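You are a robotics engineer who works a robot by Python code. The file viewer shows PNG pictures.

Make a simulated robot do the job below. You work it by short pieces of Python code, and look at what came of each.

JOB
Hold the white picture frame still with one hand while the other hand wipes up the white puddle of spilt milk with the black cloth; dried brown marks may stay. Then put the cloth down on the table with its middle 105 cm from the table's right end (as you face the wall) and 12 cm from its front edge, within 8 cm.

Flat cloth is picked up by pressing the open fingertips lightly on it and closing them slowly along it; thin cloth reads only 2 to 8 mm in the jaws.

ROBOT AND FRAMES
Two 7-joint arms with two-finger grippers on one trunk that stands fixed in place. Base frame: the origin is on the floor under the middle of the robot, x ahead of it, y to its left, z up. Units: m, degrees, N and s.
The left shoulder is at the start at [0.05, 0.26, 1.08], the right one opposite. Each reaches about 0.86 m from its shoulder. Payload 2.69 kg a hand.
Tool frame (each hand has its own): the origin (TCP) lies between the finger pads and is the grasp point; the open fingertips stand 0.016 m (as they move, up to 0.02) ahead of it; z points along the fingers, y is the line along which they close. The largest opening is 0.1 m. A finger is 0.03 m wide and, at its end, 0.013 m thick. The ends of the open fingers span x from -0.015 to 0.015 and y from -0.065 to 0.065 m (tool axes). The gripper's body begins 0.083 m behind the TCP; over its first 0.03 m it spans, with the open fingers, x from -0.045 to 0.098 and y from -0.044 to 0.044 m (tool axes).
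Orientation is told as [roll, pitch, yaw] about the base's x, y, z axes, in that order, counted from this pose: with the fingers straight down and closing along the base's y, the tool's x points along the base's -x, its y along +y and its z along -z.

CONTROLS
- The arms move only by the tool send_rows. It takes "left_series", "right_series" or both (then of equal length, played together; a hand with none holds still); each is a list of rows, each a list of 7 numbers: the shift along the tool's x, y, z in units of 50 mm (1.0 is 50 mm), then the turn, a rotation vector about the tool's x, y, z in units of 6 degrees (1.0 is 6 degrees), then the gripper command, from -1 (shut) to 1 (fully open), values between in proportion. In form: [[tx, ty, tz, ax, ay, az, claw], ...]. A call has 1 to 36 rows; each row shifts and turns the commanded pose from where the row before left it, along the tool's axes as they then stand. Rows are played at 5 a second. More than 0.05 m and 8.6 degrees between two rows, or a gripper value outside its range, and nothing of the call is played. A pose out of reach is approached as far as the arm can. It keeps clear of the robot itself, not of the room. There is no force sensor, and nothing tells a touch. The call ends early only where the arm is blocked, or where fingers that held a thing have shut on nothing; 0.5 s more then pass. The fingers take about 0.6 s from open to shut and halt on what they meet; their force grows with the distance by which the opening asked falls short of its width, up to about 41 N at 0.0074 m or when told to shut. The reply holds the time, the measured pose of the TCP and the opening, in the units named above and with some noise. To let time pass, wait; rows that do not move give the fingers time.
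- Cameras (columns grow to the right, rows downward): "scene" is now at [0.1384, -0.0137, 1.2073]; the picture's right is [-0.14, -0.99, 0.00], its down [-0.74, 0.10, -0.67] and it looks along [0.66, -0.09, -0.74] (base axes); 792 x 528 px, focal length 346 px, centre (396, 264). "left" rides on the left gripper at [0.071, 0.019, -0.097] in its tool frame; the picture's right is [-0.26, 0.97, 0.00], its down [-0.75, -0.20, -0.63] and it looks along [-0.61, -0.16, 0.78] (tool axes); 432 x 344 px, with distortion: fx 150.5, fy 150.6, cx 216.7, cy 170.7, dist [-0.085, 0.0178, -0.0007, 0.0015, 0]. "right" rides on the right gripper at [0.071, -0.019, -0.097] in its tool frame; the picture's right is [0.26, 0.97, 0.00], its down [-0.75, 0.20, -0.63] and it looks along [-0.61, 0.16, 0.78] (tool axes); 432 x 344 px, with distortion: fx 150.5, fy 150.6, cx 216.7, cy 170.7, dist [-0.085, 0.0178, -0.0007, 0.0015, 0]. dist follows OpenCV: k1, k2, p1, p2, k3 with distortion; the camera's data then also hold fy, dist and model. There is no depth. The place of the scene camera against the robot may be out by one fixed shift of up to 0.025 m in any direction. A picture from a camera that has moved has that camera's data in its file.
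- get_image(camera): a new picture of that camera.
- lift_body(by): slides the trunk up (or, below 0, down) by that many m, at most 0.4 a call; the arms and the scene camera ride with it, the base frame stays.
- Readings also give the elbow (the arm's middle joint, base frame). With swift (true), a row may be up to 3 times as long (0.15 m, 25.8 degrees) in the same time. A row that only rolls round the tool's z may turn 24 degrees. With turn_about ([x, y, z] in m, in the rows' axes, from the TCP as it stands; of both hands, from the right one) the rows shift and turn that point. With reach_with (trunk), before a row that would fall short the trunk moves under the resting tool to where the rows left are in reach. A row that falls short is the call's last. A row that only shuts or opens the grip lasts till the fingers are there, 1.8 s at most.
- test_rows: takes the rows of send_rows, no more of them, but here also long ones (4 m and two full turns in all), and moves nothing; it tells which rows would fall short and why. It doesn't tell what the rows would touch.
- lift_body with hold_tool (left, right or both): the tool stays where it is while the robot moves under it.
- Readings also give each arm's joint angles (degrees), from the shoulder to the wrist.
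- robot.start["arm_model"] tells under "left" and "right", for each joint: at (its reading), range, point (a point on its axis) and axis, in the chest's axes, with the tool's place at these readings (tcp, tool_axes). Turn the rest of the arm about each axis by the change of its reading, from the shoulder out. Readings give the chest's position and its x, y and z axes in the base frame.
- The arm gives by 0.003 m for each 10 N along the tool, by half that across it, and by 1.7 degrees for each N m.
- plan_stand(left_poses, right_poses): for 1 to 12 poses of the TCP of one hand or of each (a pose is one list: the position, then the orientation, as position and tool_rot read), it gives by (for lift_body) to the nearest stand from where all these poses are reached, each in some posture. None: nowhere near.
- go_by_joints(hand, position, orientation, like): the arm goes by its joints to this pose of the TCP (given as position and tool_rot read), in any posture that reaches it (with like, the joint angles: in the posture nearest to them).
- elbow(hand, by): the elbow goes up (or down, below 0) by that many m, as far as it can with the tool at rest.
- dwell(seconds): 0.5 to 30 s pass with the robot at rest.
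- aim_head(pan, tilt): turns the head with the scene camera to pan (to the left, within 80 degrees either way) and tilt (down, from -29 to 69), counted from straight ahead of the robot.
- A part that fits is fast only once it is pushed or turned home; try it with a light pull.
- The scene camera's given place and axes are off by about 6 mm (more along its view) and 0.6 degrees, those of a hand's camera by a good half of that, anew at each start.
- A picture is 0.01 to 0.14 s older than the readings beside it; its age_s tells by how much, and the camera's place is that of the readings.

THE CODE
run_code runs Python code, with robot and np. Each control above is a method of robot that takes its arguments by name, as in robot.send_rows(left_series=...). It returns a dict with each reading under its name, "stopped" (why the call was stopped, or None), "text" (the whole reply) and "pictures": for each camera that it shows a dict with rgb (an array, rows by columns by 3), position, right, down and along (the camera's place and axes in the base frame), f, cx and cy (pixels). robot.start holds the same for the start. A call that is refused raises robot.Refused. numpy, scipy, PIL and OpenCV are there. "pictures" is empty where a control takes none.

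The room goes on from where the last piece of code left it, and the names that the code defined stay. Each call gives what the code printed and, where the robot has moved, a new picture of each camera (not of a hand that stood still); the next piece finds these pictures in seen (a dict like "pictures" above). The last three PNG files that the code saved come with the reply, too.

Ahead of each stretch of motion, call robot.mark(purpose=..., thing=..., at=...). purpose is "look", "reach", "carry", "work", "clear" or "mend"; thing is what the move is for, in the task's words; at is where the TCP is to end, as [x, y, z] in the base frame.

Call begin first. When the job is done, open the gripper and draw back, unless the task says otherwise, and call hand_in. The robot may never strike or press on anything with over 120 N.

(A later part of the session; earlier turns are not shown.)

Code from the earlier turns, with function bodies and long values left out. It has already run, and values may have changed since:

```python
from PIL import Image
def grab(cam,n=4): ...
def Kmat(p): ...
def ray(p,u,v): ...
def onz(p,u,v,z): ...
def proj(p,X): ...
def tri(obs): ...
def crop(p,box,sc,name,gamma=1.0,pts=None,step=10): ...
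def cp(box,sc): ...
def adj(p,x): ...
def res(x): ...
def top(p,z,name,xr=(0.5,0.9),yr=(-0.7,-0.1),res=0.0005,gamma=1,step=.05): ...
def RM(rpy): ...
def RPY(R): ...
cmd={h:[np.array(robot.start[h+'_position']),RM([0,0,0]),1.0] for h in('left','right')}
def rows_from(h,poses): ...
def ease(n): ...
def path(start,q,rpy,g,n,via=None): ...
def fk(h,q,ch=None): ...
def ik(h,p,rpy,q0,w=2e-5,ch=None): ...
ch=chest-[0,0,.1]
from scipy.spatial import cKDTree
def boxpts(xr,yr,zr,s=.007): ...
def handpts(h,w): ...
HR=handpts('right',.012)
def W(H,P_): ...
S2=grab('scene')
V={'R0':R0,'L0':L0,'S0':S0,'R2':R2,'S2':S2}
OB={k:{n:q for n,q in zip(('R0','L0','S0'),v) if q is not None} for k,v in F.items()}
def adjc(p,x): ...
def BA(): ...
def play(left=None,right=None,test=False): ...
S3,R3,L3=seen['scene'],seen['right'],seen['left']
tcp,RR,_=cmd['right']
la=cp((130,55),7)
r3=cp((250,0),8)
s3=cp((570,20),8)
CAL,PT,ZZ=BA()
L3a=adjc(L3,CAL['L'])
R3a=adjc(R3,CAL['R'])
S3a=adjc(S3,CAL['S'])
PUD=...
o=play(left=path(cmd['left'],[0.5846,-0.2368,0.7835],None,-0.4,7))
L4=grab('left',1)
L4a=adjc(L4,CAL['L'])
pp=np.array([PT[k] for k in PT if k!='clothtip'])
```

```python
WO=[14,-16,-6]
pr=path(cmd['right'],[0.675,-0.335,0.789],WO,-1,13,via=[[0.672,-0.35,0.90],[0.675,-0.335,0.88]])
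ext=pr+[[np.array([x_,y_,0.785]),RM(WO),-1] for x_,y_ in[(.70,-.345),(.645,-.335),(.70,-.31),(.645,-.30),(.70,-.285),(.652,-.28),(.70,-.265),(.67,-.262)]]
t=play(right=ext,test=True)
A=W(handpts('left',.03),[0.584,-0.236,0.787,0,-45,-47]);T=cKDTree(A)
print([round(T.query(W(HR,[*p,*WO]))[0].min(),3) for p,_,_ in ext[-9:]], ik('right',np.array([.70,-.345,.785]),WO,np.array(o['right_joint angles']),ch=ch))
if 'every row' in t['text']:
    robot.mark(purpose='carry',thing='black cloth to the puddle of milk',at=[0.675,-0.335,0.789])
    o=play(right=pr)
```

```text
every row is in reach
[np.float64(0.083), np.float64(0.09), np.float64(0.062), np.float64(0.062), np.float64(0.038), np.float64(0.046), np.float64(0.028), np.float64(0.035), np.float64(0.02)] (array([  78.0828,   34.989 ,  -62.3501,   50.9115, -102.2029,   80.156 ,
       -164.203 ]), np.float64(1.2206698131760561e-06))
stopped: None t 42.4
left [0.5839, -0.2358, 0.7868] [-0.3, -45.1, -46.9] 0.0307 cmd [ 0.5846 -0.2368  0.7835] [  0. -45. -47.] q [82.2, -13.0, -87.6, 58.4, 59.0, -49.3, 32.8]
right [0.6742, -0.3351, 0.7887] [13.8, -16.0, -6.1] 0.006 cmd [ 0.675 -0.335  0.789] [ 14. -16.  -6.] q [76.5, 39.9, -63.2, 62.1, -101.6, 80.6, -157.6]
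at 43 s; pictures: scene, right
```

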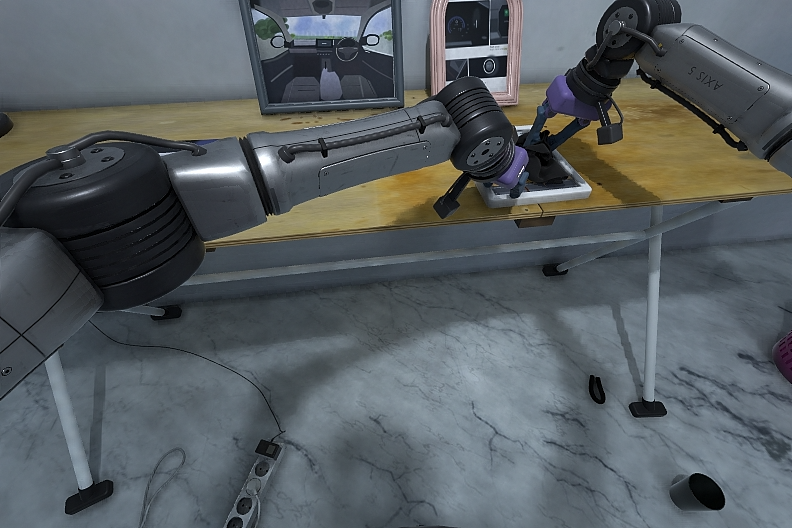

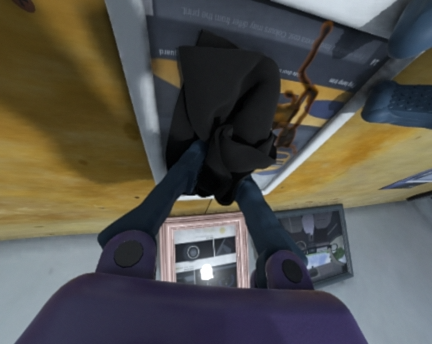

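```python
tcp,RR,_=cmd['right']
tips=[tcp+RR@[sx*.0085,sy*.0098,.0135]-[0,0,.0065] for sx in(1,-1) for sy in(1,-1)]
print(np.array(tips))
crop(seen['left'],(150,120,290,220),10,'a.png',gamma=.5,pts=proj(adjc(seen['left'],CAL['L']),tips))
crop(seen['right'],(130,10,330,220),6,'b.png',gamma=.5,pts=proj(adjc(seen['right'],CAL['R']),tips))
crop(seen['scene'],(490,100,610,215),10,'c.png',gamma=.5,pts=proj(adjc(seen['scene'],CAL['S']),tips))
```

```text
[[ 0.6712 -0.3218  0.7698]
 [ 0.6705 -0.3408  0.7653]
 [ 0.6874 -0.3235  0.7745]
 [ 0.6867 -0.3425  0.77  ]]
at 43 s; pictures: a.png, b.png, c.png
```

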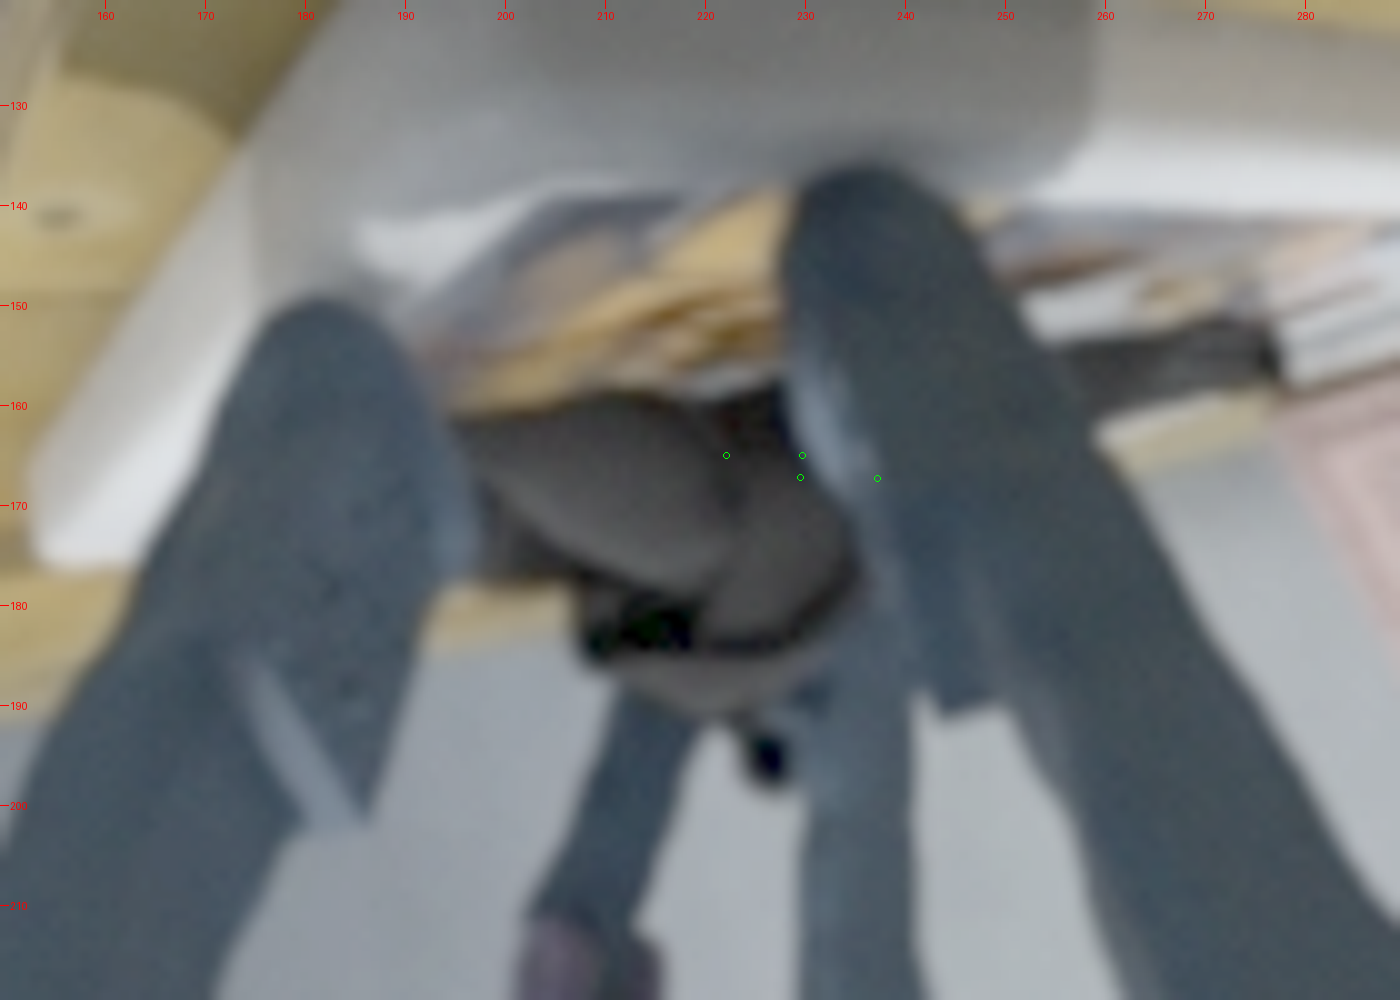

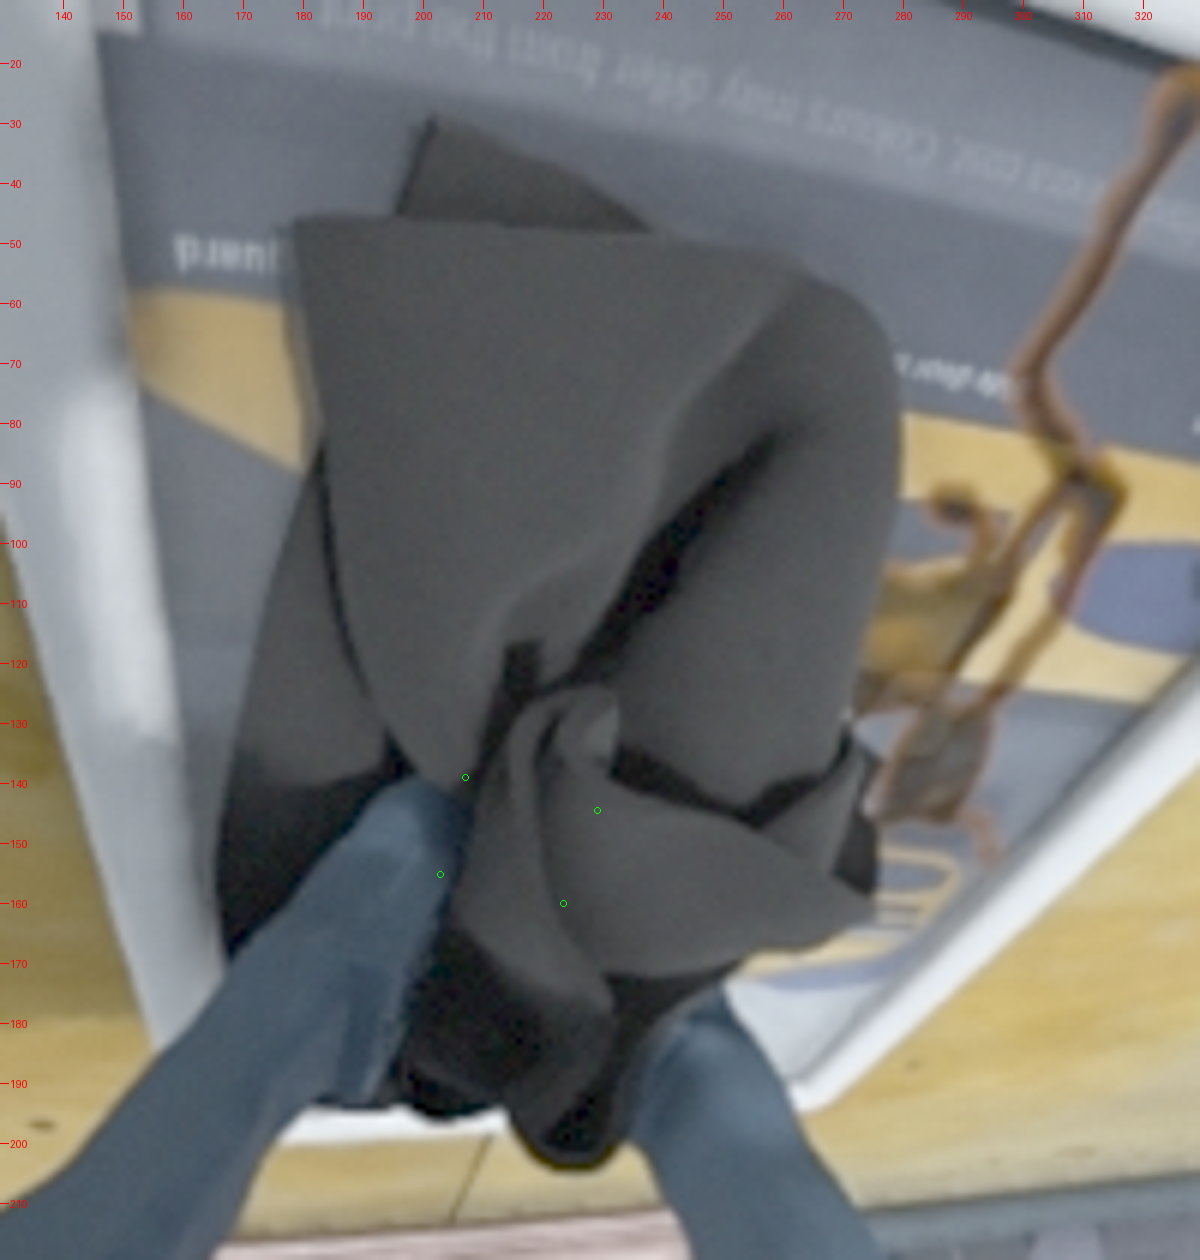

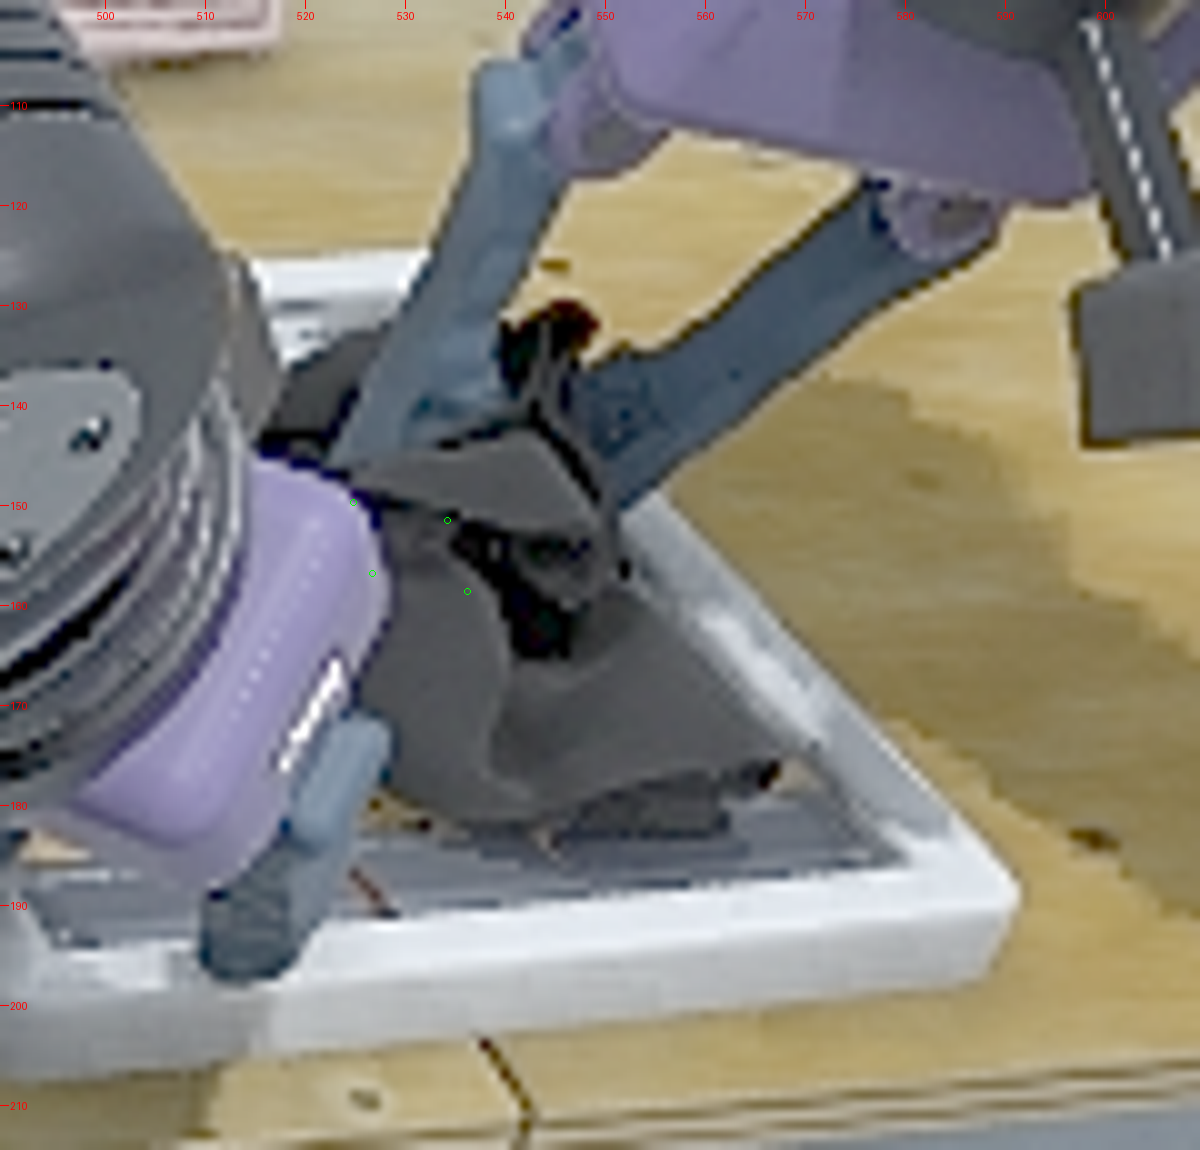

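```python
RW=RM(WO)
robot.mark(purpose='work',thing='white puddle of spilt milk (wipe with the black cloth)',at=[0.677,-0.315,0.7845])
pr=[[np.array([0.677+0.03*np.sin(2*np.pi*i/10),-0.335+0.002*i,max(0.7845,0.789-0.0025*i)]),RW,-1] for i in range(1,11)]
o=play(right=pr)
```

```text
stopped: None t 45.0
left [0.5839, -0.2358, 0.7868] [-0.2, -45.1, -46.9] 0.0307 cmd [ 0.5846 -0.2368  0.7835] [  0. -45. -47.] q [82.2, -13.0, -87.6, 58.4, 59.0, -49.3, 32.7]
right [0.6751, -0.314, 0.7853] [14.1, -15.8, -5.7] 0.006 cmd [ 0.677  -0.315   0.7845] [ 14. -16.  -6.] q [76.5, 38.2, -63.9, 62.4, -101.7, 80.2, -156.0]
at 45 s; pictures: scene, right
```

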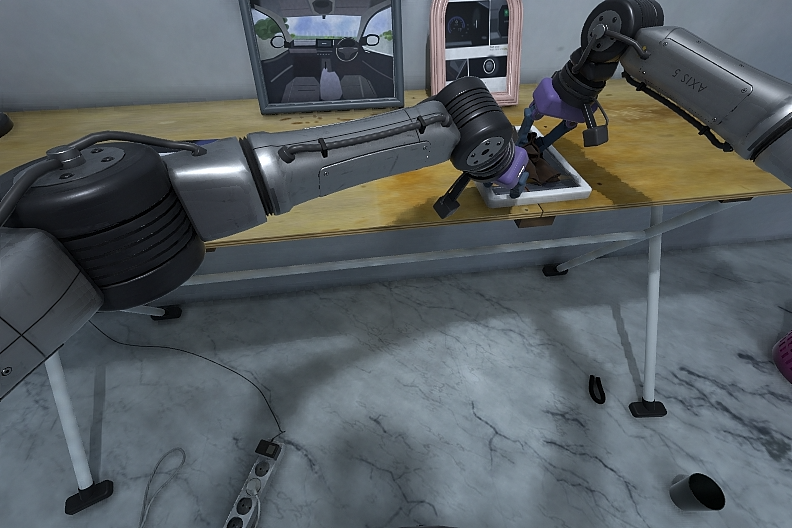

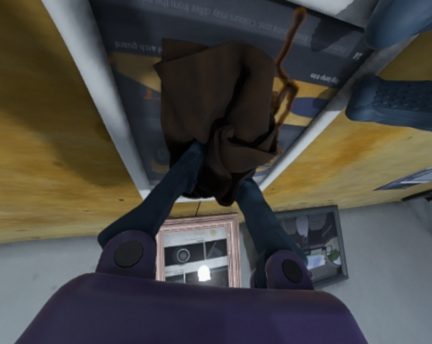

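```python
pr=[]
for i in range(1,37):
    y_=-0.315+0.048*i/22 if i<=22 else -0.267-0.06*((i-22)/14)**1.15
    x_=0.679+0.031*np.sin(2*np.pi*i/10)
    if x_<0.679: x_=0.679-(0.679-x_)*np.interp(y_,[-0.295,-0.27],[1,.7])
    pr.append([np.array([x_,y_,0.7842]),RW,-1])
print(min(T.query(W(HR,[*p,*WO]))[0].min() for p,_,_ in pr))
t=play(right=pr,test=True)
if 'every row' in t['text']:
    robot.mark(purpose='work',thing='white puddle of spilt milk (wipe with the black cloth)',at=[float(a) for a in pr[-1][0]])
    o=play(right=pr)
    L5=grab('left',1);R5=grab('right',1)
    crop(L5,(150,120,340,200),8,'a.png',gamma=.8,pts=proj(adjc(L5,CAL['L']),PUD))
    crop(R5,(100,0,360,220),5,'b.png',gamma=.6)
```

```text
0.027259280850907983
every row is in reach
stopped: None t 52.8
left [0.584, -0.2359, 0.7868] [-0.2, -45.1, -46.9] 0.0307 cmd [ 0.5846 -0.2368  0.7835] [  0. -45. -47.] q [83.1, -13.0, -88.9, 58.4, 60.2, -48.5, 33.3]
right [0.6596, -0.3258, 0.784] [14.0, -16.2, -5.9] 0.0066 cmd [ 0.6608 -0.327   0.7842] [ 14. -16.  -6.] q [75.7, 42.3, -64.7, 67.8, -100.7, 79.5, -154.3]
at 53 s; pictures: scene, right, a.png, b.png
```

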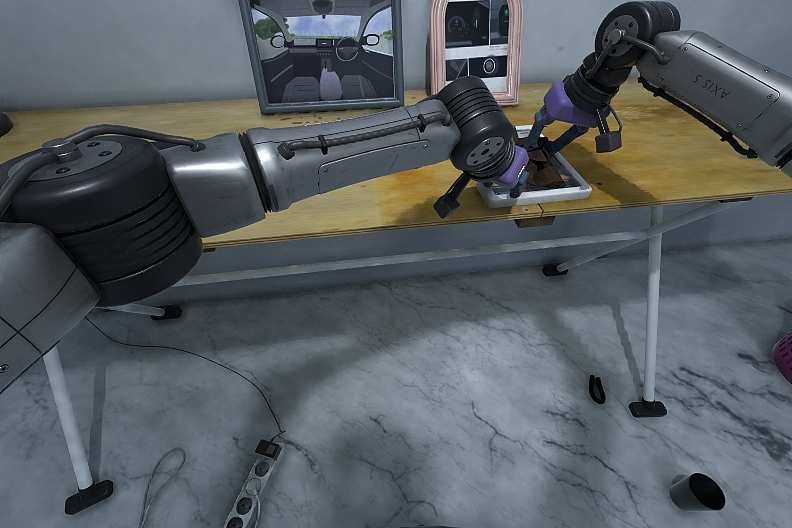

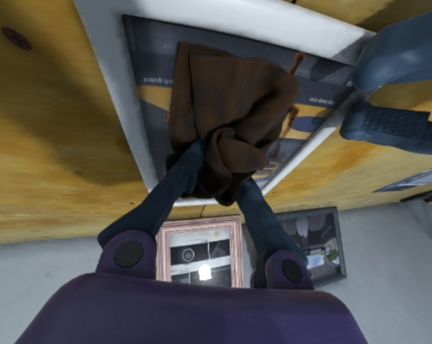

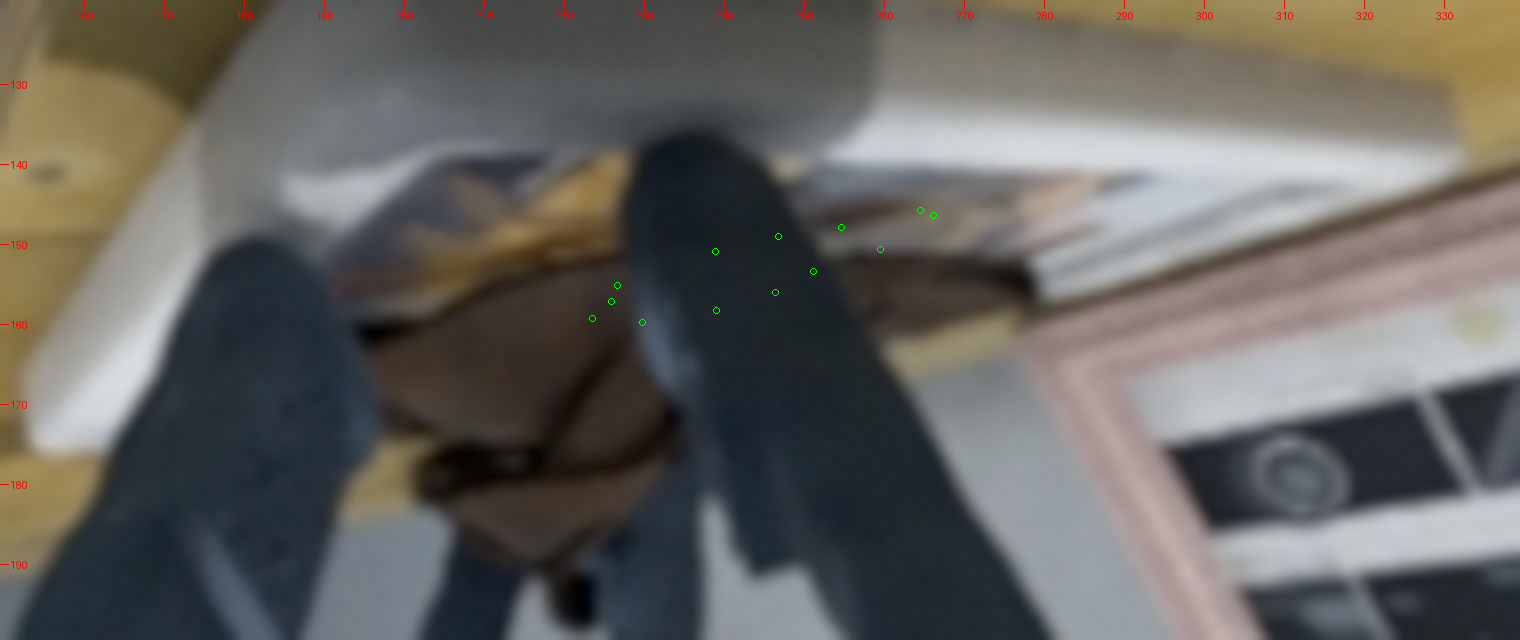

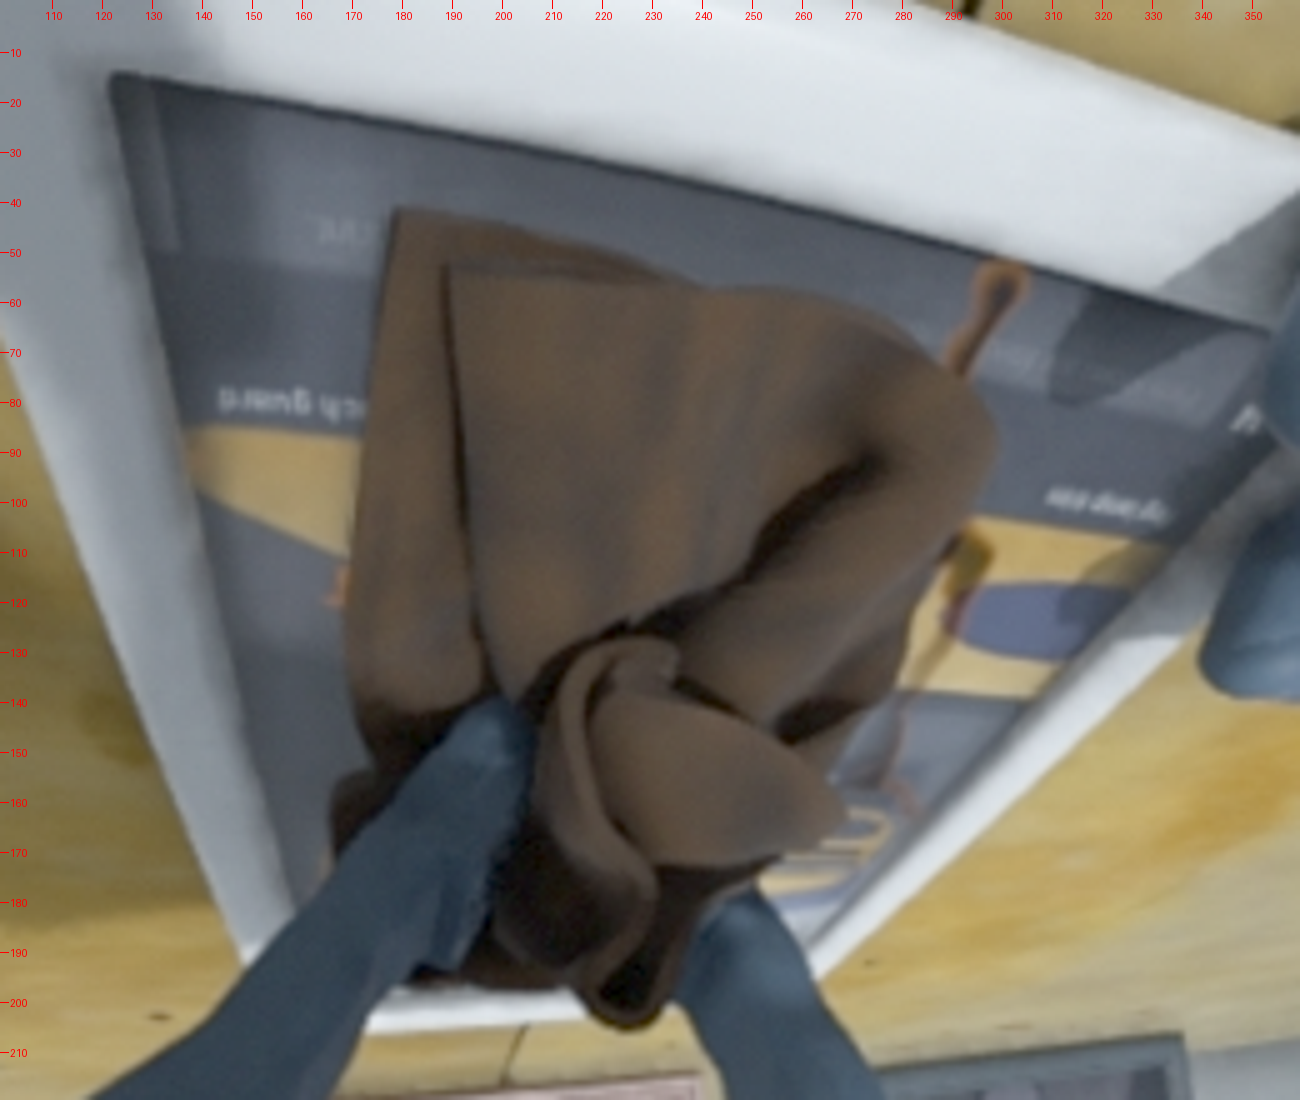

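```python
def campose(h,p,rpy):
    R=RM(rpy);ref=R5 if h=='right' else L5;s_=1 if h=='right' else -1
    q=dict(ref);q['position']=np.array(p)+R@[.071,-s_*.019,-.097]
    q['right']=R@[s_*.258,.966,0];q['down']=R@[-.75,s_*.2,-.63];q['along']=R@[-.6087,s_*.162,.7768];return q
for p,rpy in [([.66,-.33,.91],[0,-18,0]),([.70,-.33,.91],[0,-18,0]),([.68,-.38,.91],[0,-18,0]),([.69,-.37,.91],[0,-18,0]),([.69,-.36,.91],[0,-18,-6]),([.70,-.30,.91],[14,-16,-6]),([.71,-.28,.92],[14,-16,-6]),([.72,-.33,.91],[5,-16,0]),([.70,-.37,.90],[0,-16,-6])]:
    uv=proj(campose('right',p,rpy),PUD);print(p,rpy,uv.min(0).round(),uv.max(0).round(),round(np.linalg.norm(np.array(p)-.205*RM(rpy)[:,2]-[.05,-.26,.98]),3))
print(proj(adjc(seen['scene'],CAL['S']),PUD).round())
```

```text
[0.66, -0.33, 0.91] [0, -18, 0] [219.  79.] [261. 112.] 0.565
[0.7, -0.33, 0.91] [0, -18, 0] [226.  47.] [275.  89.] 0.604
[0.68, -0.38, 0.91] [0, -18, 0] [255.  77.] [296. 110.] 0.593
[0.69, -0.37, 0.91] [0, -18, 0] [252.  67.] [295. 103.] 0.6
[0.69, -0.36, 0.91] [0, -18, -6] [245.  58.] [292.  97.] 0.598
[0.7, -0.3, 0.91] [14, -16, -6] [175.  34.] [229.  78.] 0.608
[0.71, -0.28, 0.92] [14, -16, -6] [158.  17.] [216.  66.] 0.618
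[0.72, -0.33, 0.91] [5, -16, 0] [221.  29.] [271.  76.] 0.633
[0.7, -0.37, 0.9] [0, -16, -6] [253.  58.] [302.  98.] 0.614
[[519. 168.]
 [507. 167.]
 [501. 165.]
 [497. 162.]
 [490. 160.]
 [490. 158.]
 [499. 155.]
 [507. 155.]
 [514. 153.]
 [522. 155.]
 [529. 158.]
 [529. 164.]
 [523. 166.]]
at 53 s; pictures: none, as the robot has not moved
```

```python
pr=path(cmd['right'],[0.675,-0.33,0.915],[4,-17,0],-1,8)
t=play(right=pr,test=True)
if 'every row' in t['text']:
    robot.mark(purpose='carry',thing='black cloth (lift it off the frame)',at=[0.675,-0.33,0.915])
    o=play(right=pr)
    L6=grab('left',1);R6=grab('right',1);S6=grab('scene',1)
    crop(L6,(150,120,340,200),8,'a.png',gamma=.8,pts=proj(adjc(L6,CAL['L']),PUD))
    crop(R6,(130,0,360,200),6,'b.png',gamma=.6,pts=proj(adjc(R6,CAL['R']),PUD))
    crop(S6,(490,100,610,215),9,'c.png',gamma=.7,pts=proj(adjc(S6,CAL['S']),PUD))
```

```text
every row is in reach
stopped: None t 55.2
left [0.584, -0.2359, 0.7868] [-0.2, -45.1, -46.9] 0.0307 cmd [ 0.5846 -0.2368  0.7835] [  0. -45. -47.] q [83.1, -13.0, -88.9, 58.4, 60.2, -48.6, 33.3]
right [0.6744, -0.3297, 0.9143] [4.1, -16.9, 0.0] 0.0066 cmd [ 0.675 -0.33   0.915] [  4. -17.  -0.] q [92.1, 35.2, -67.1, 58.5, -103.8, 94.1, -159.6]
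at 56 s; pictures: scene, right, a.png, b.png, c.png
```

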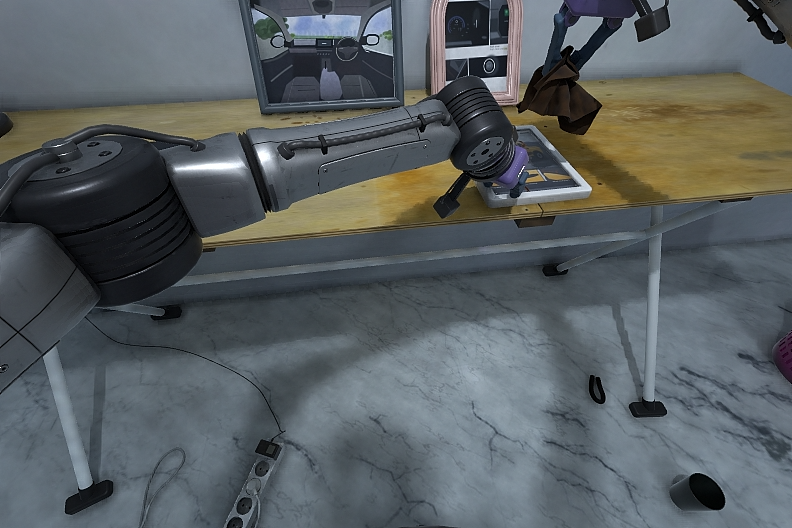

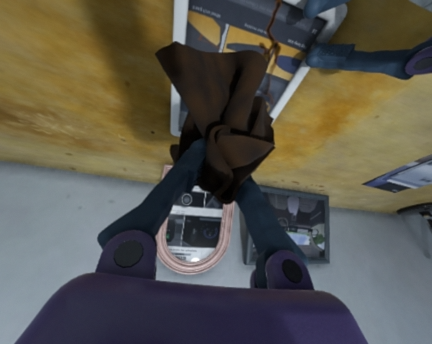

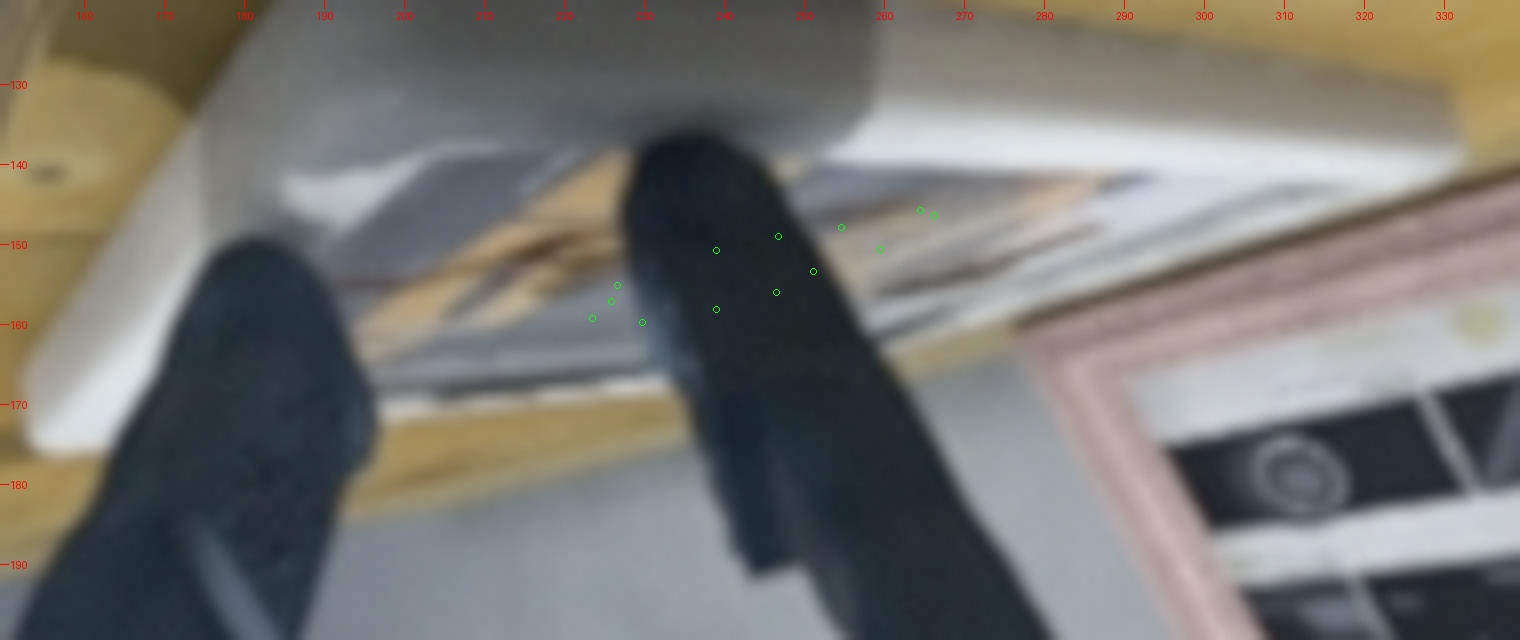

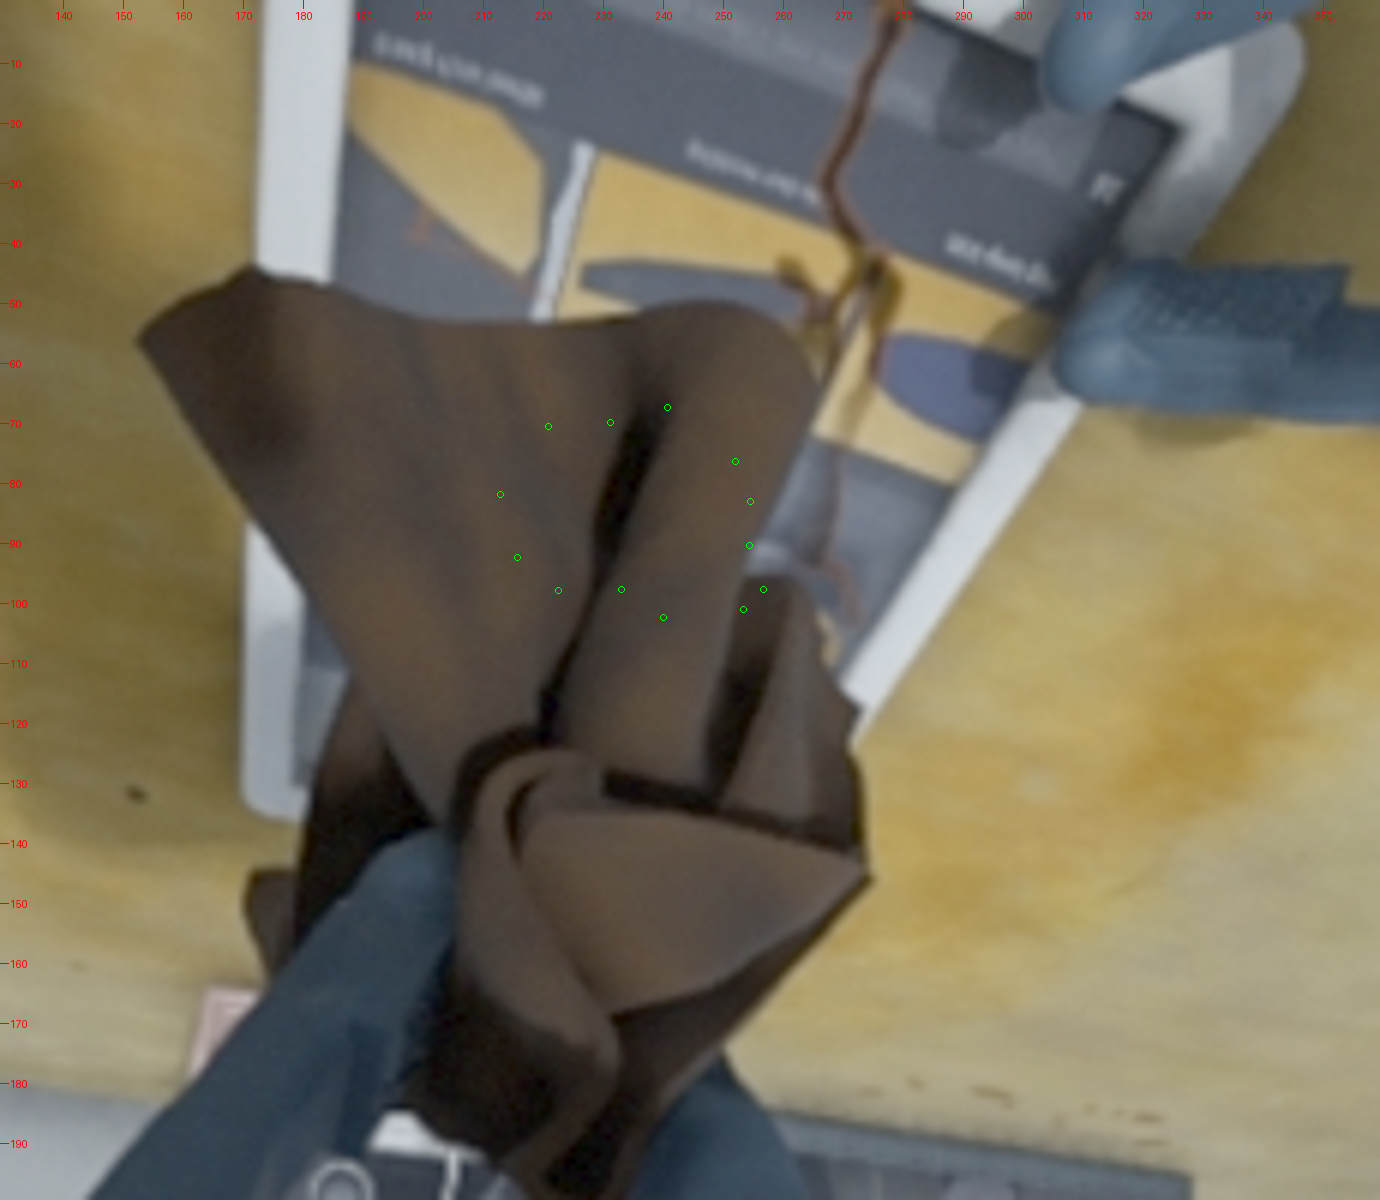

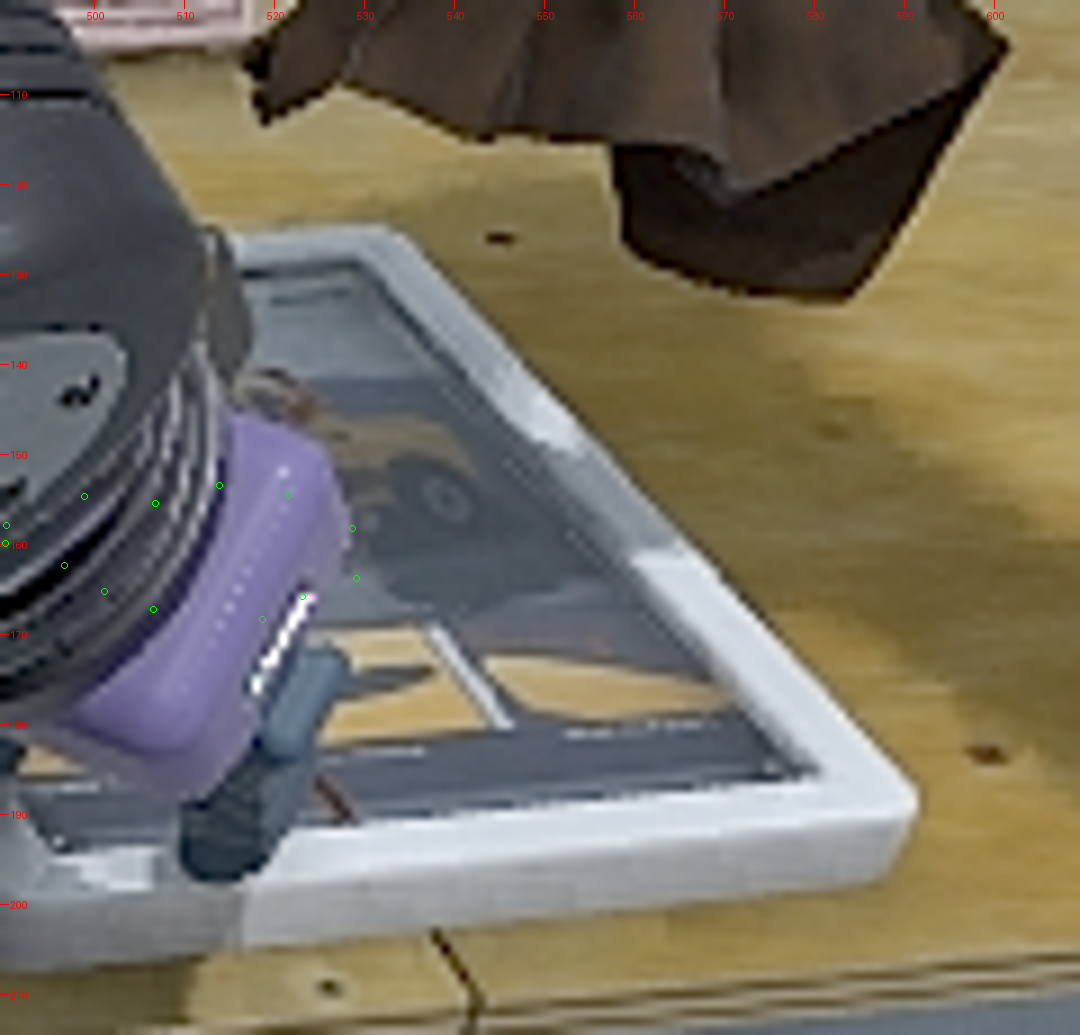

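```python
def tv(p,c_,g=.8): return ((top(adjc(p,CAL[c_]),ZZ[2],None,xr=(.56,.80),yr=(-.40,-.21),res=.0004)/255.)**g*255).astype(np.uint8)
Image.fromarray(np.vstack([np.hstack([tv(S2,'S'),tv(R3,'R'),tv(L4,'L')]),np.hstack([tv(S6,'S'),tv(R6,'R'),tv(L6,'L')])])).save('a.png')
crop(S2,(490,100,610,215),9,'c.png',gamma=.7)
```

```text
at 56 s; pictures: a.png, c.png
```

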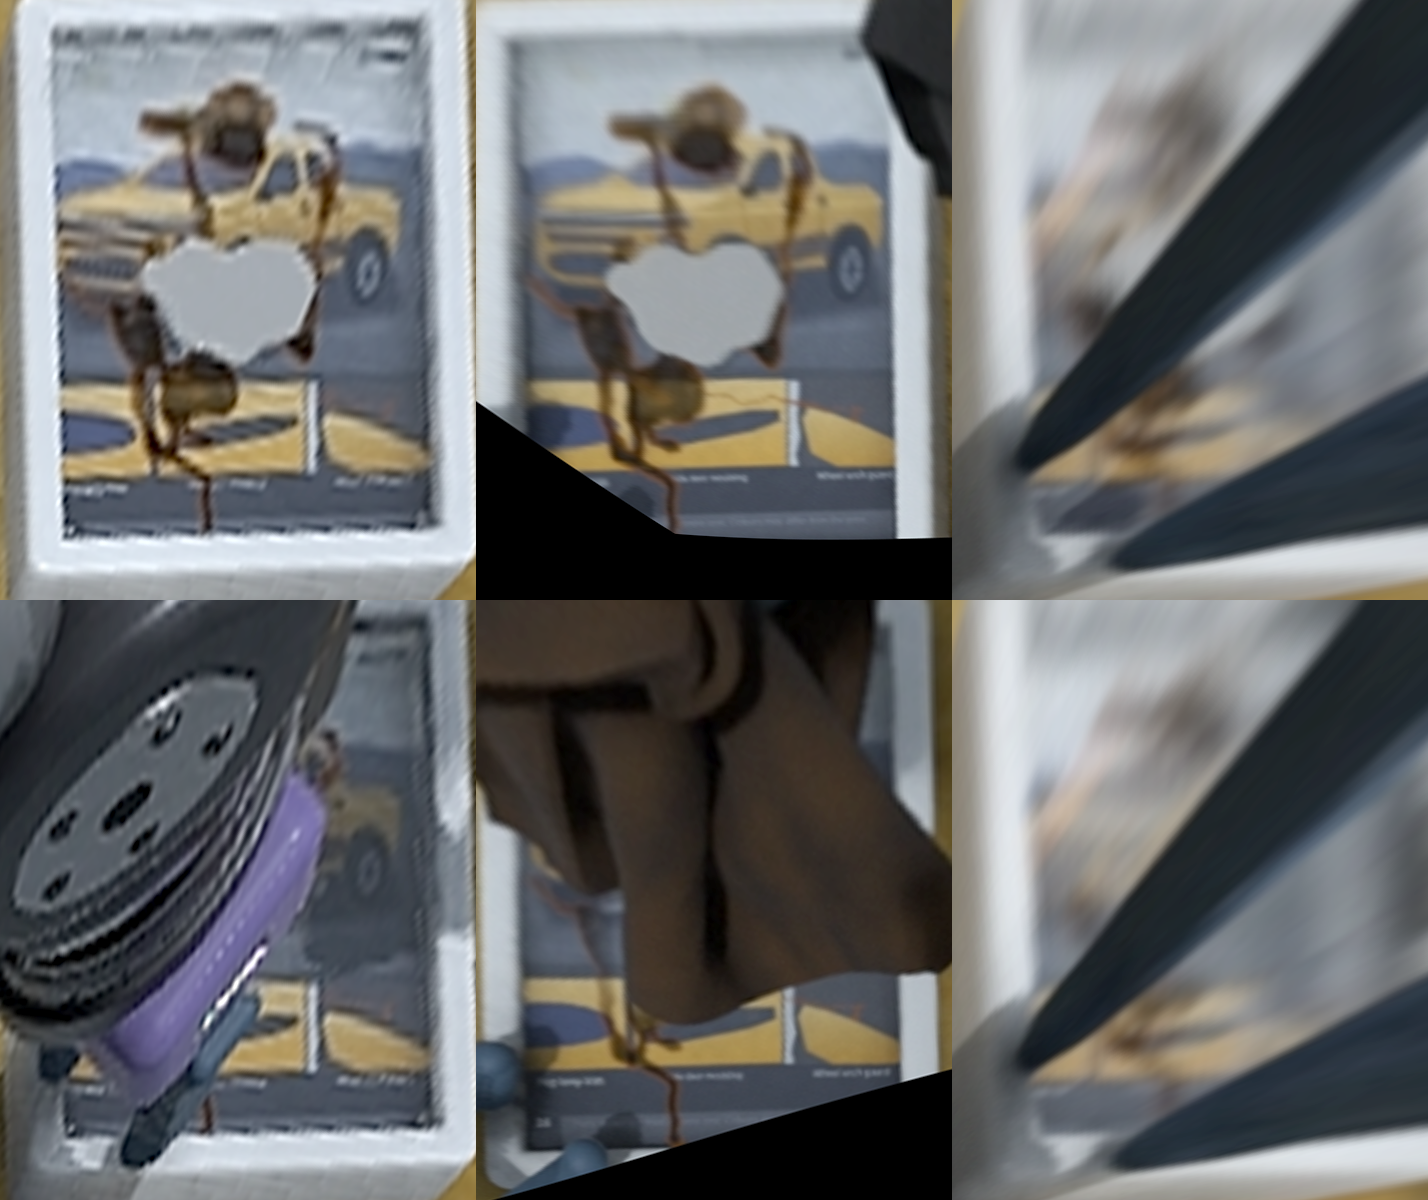

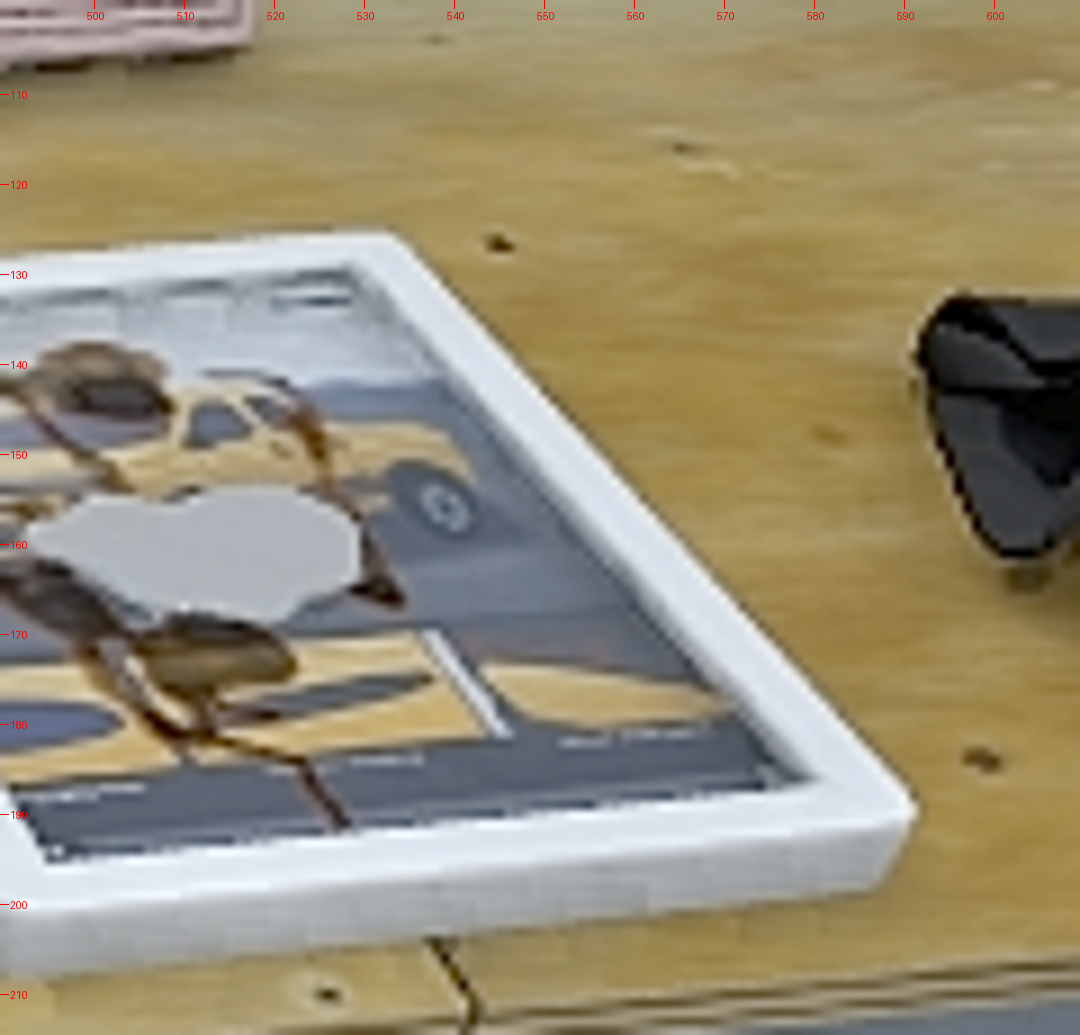

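```python
pr=path(cmd['right'],[0.68,-0.425,0.905],[0,-17,-6],-1,6)
uv=proj(campose('right',[0.68,-0.425,0.905],[0,-17,-6]),PUD);print(uv.min(0),uv.max(0))
t=play(right=pr,test=True)
if 'every row' in t['text']:
    robot.mark(purpose='look',thing='wiped spot on the white picture frame',at=[0.68,-0.425,0.905])
    o=play(right=pr)
    R7=grab('right',3)
    Image.fromarray(np.hstack([tv(R3,'R'),tv(R7,'R')])).resize((1520,960),Image.BICUBIC).save('a.png')
    crop(R7,(230,0,412,170),8,'b.png')
```

```text
[285.2342  80.8958] [327.9658 113.8104]
every row is in reach
stopped: None t 58.0
left [0.584, -0.2359, 0.7868] [-0.2, -45.1, -46.9] 0.0307 cmd [ 0.5846 -0.2368  0.7835] [  0. -45. -47.] q [83.1, -13.0, -88.9, 58.4, 60.2, -48.6, 33.3]
right [0.6794, -0.4241, 0.9043] [0.0, -16.9, -6.0] 0.0066 cmd [ 0.68  -0.425  0.905] [  0. -17.  -6.] q [93.1, 38.8, -69.5, 50.6, -107.5, 92.5, -164.8]
at 58 s; pictures: scene, right, a.png, b.png
```

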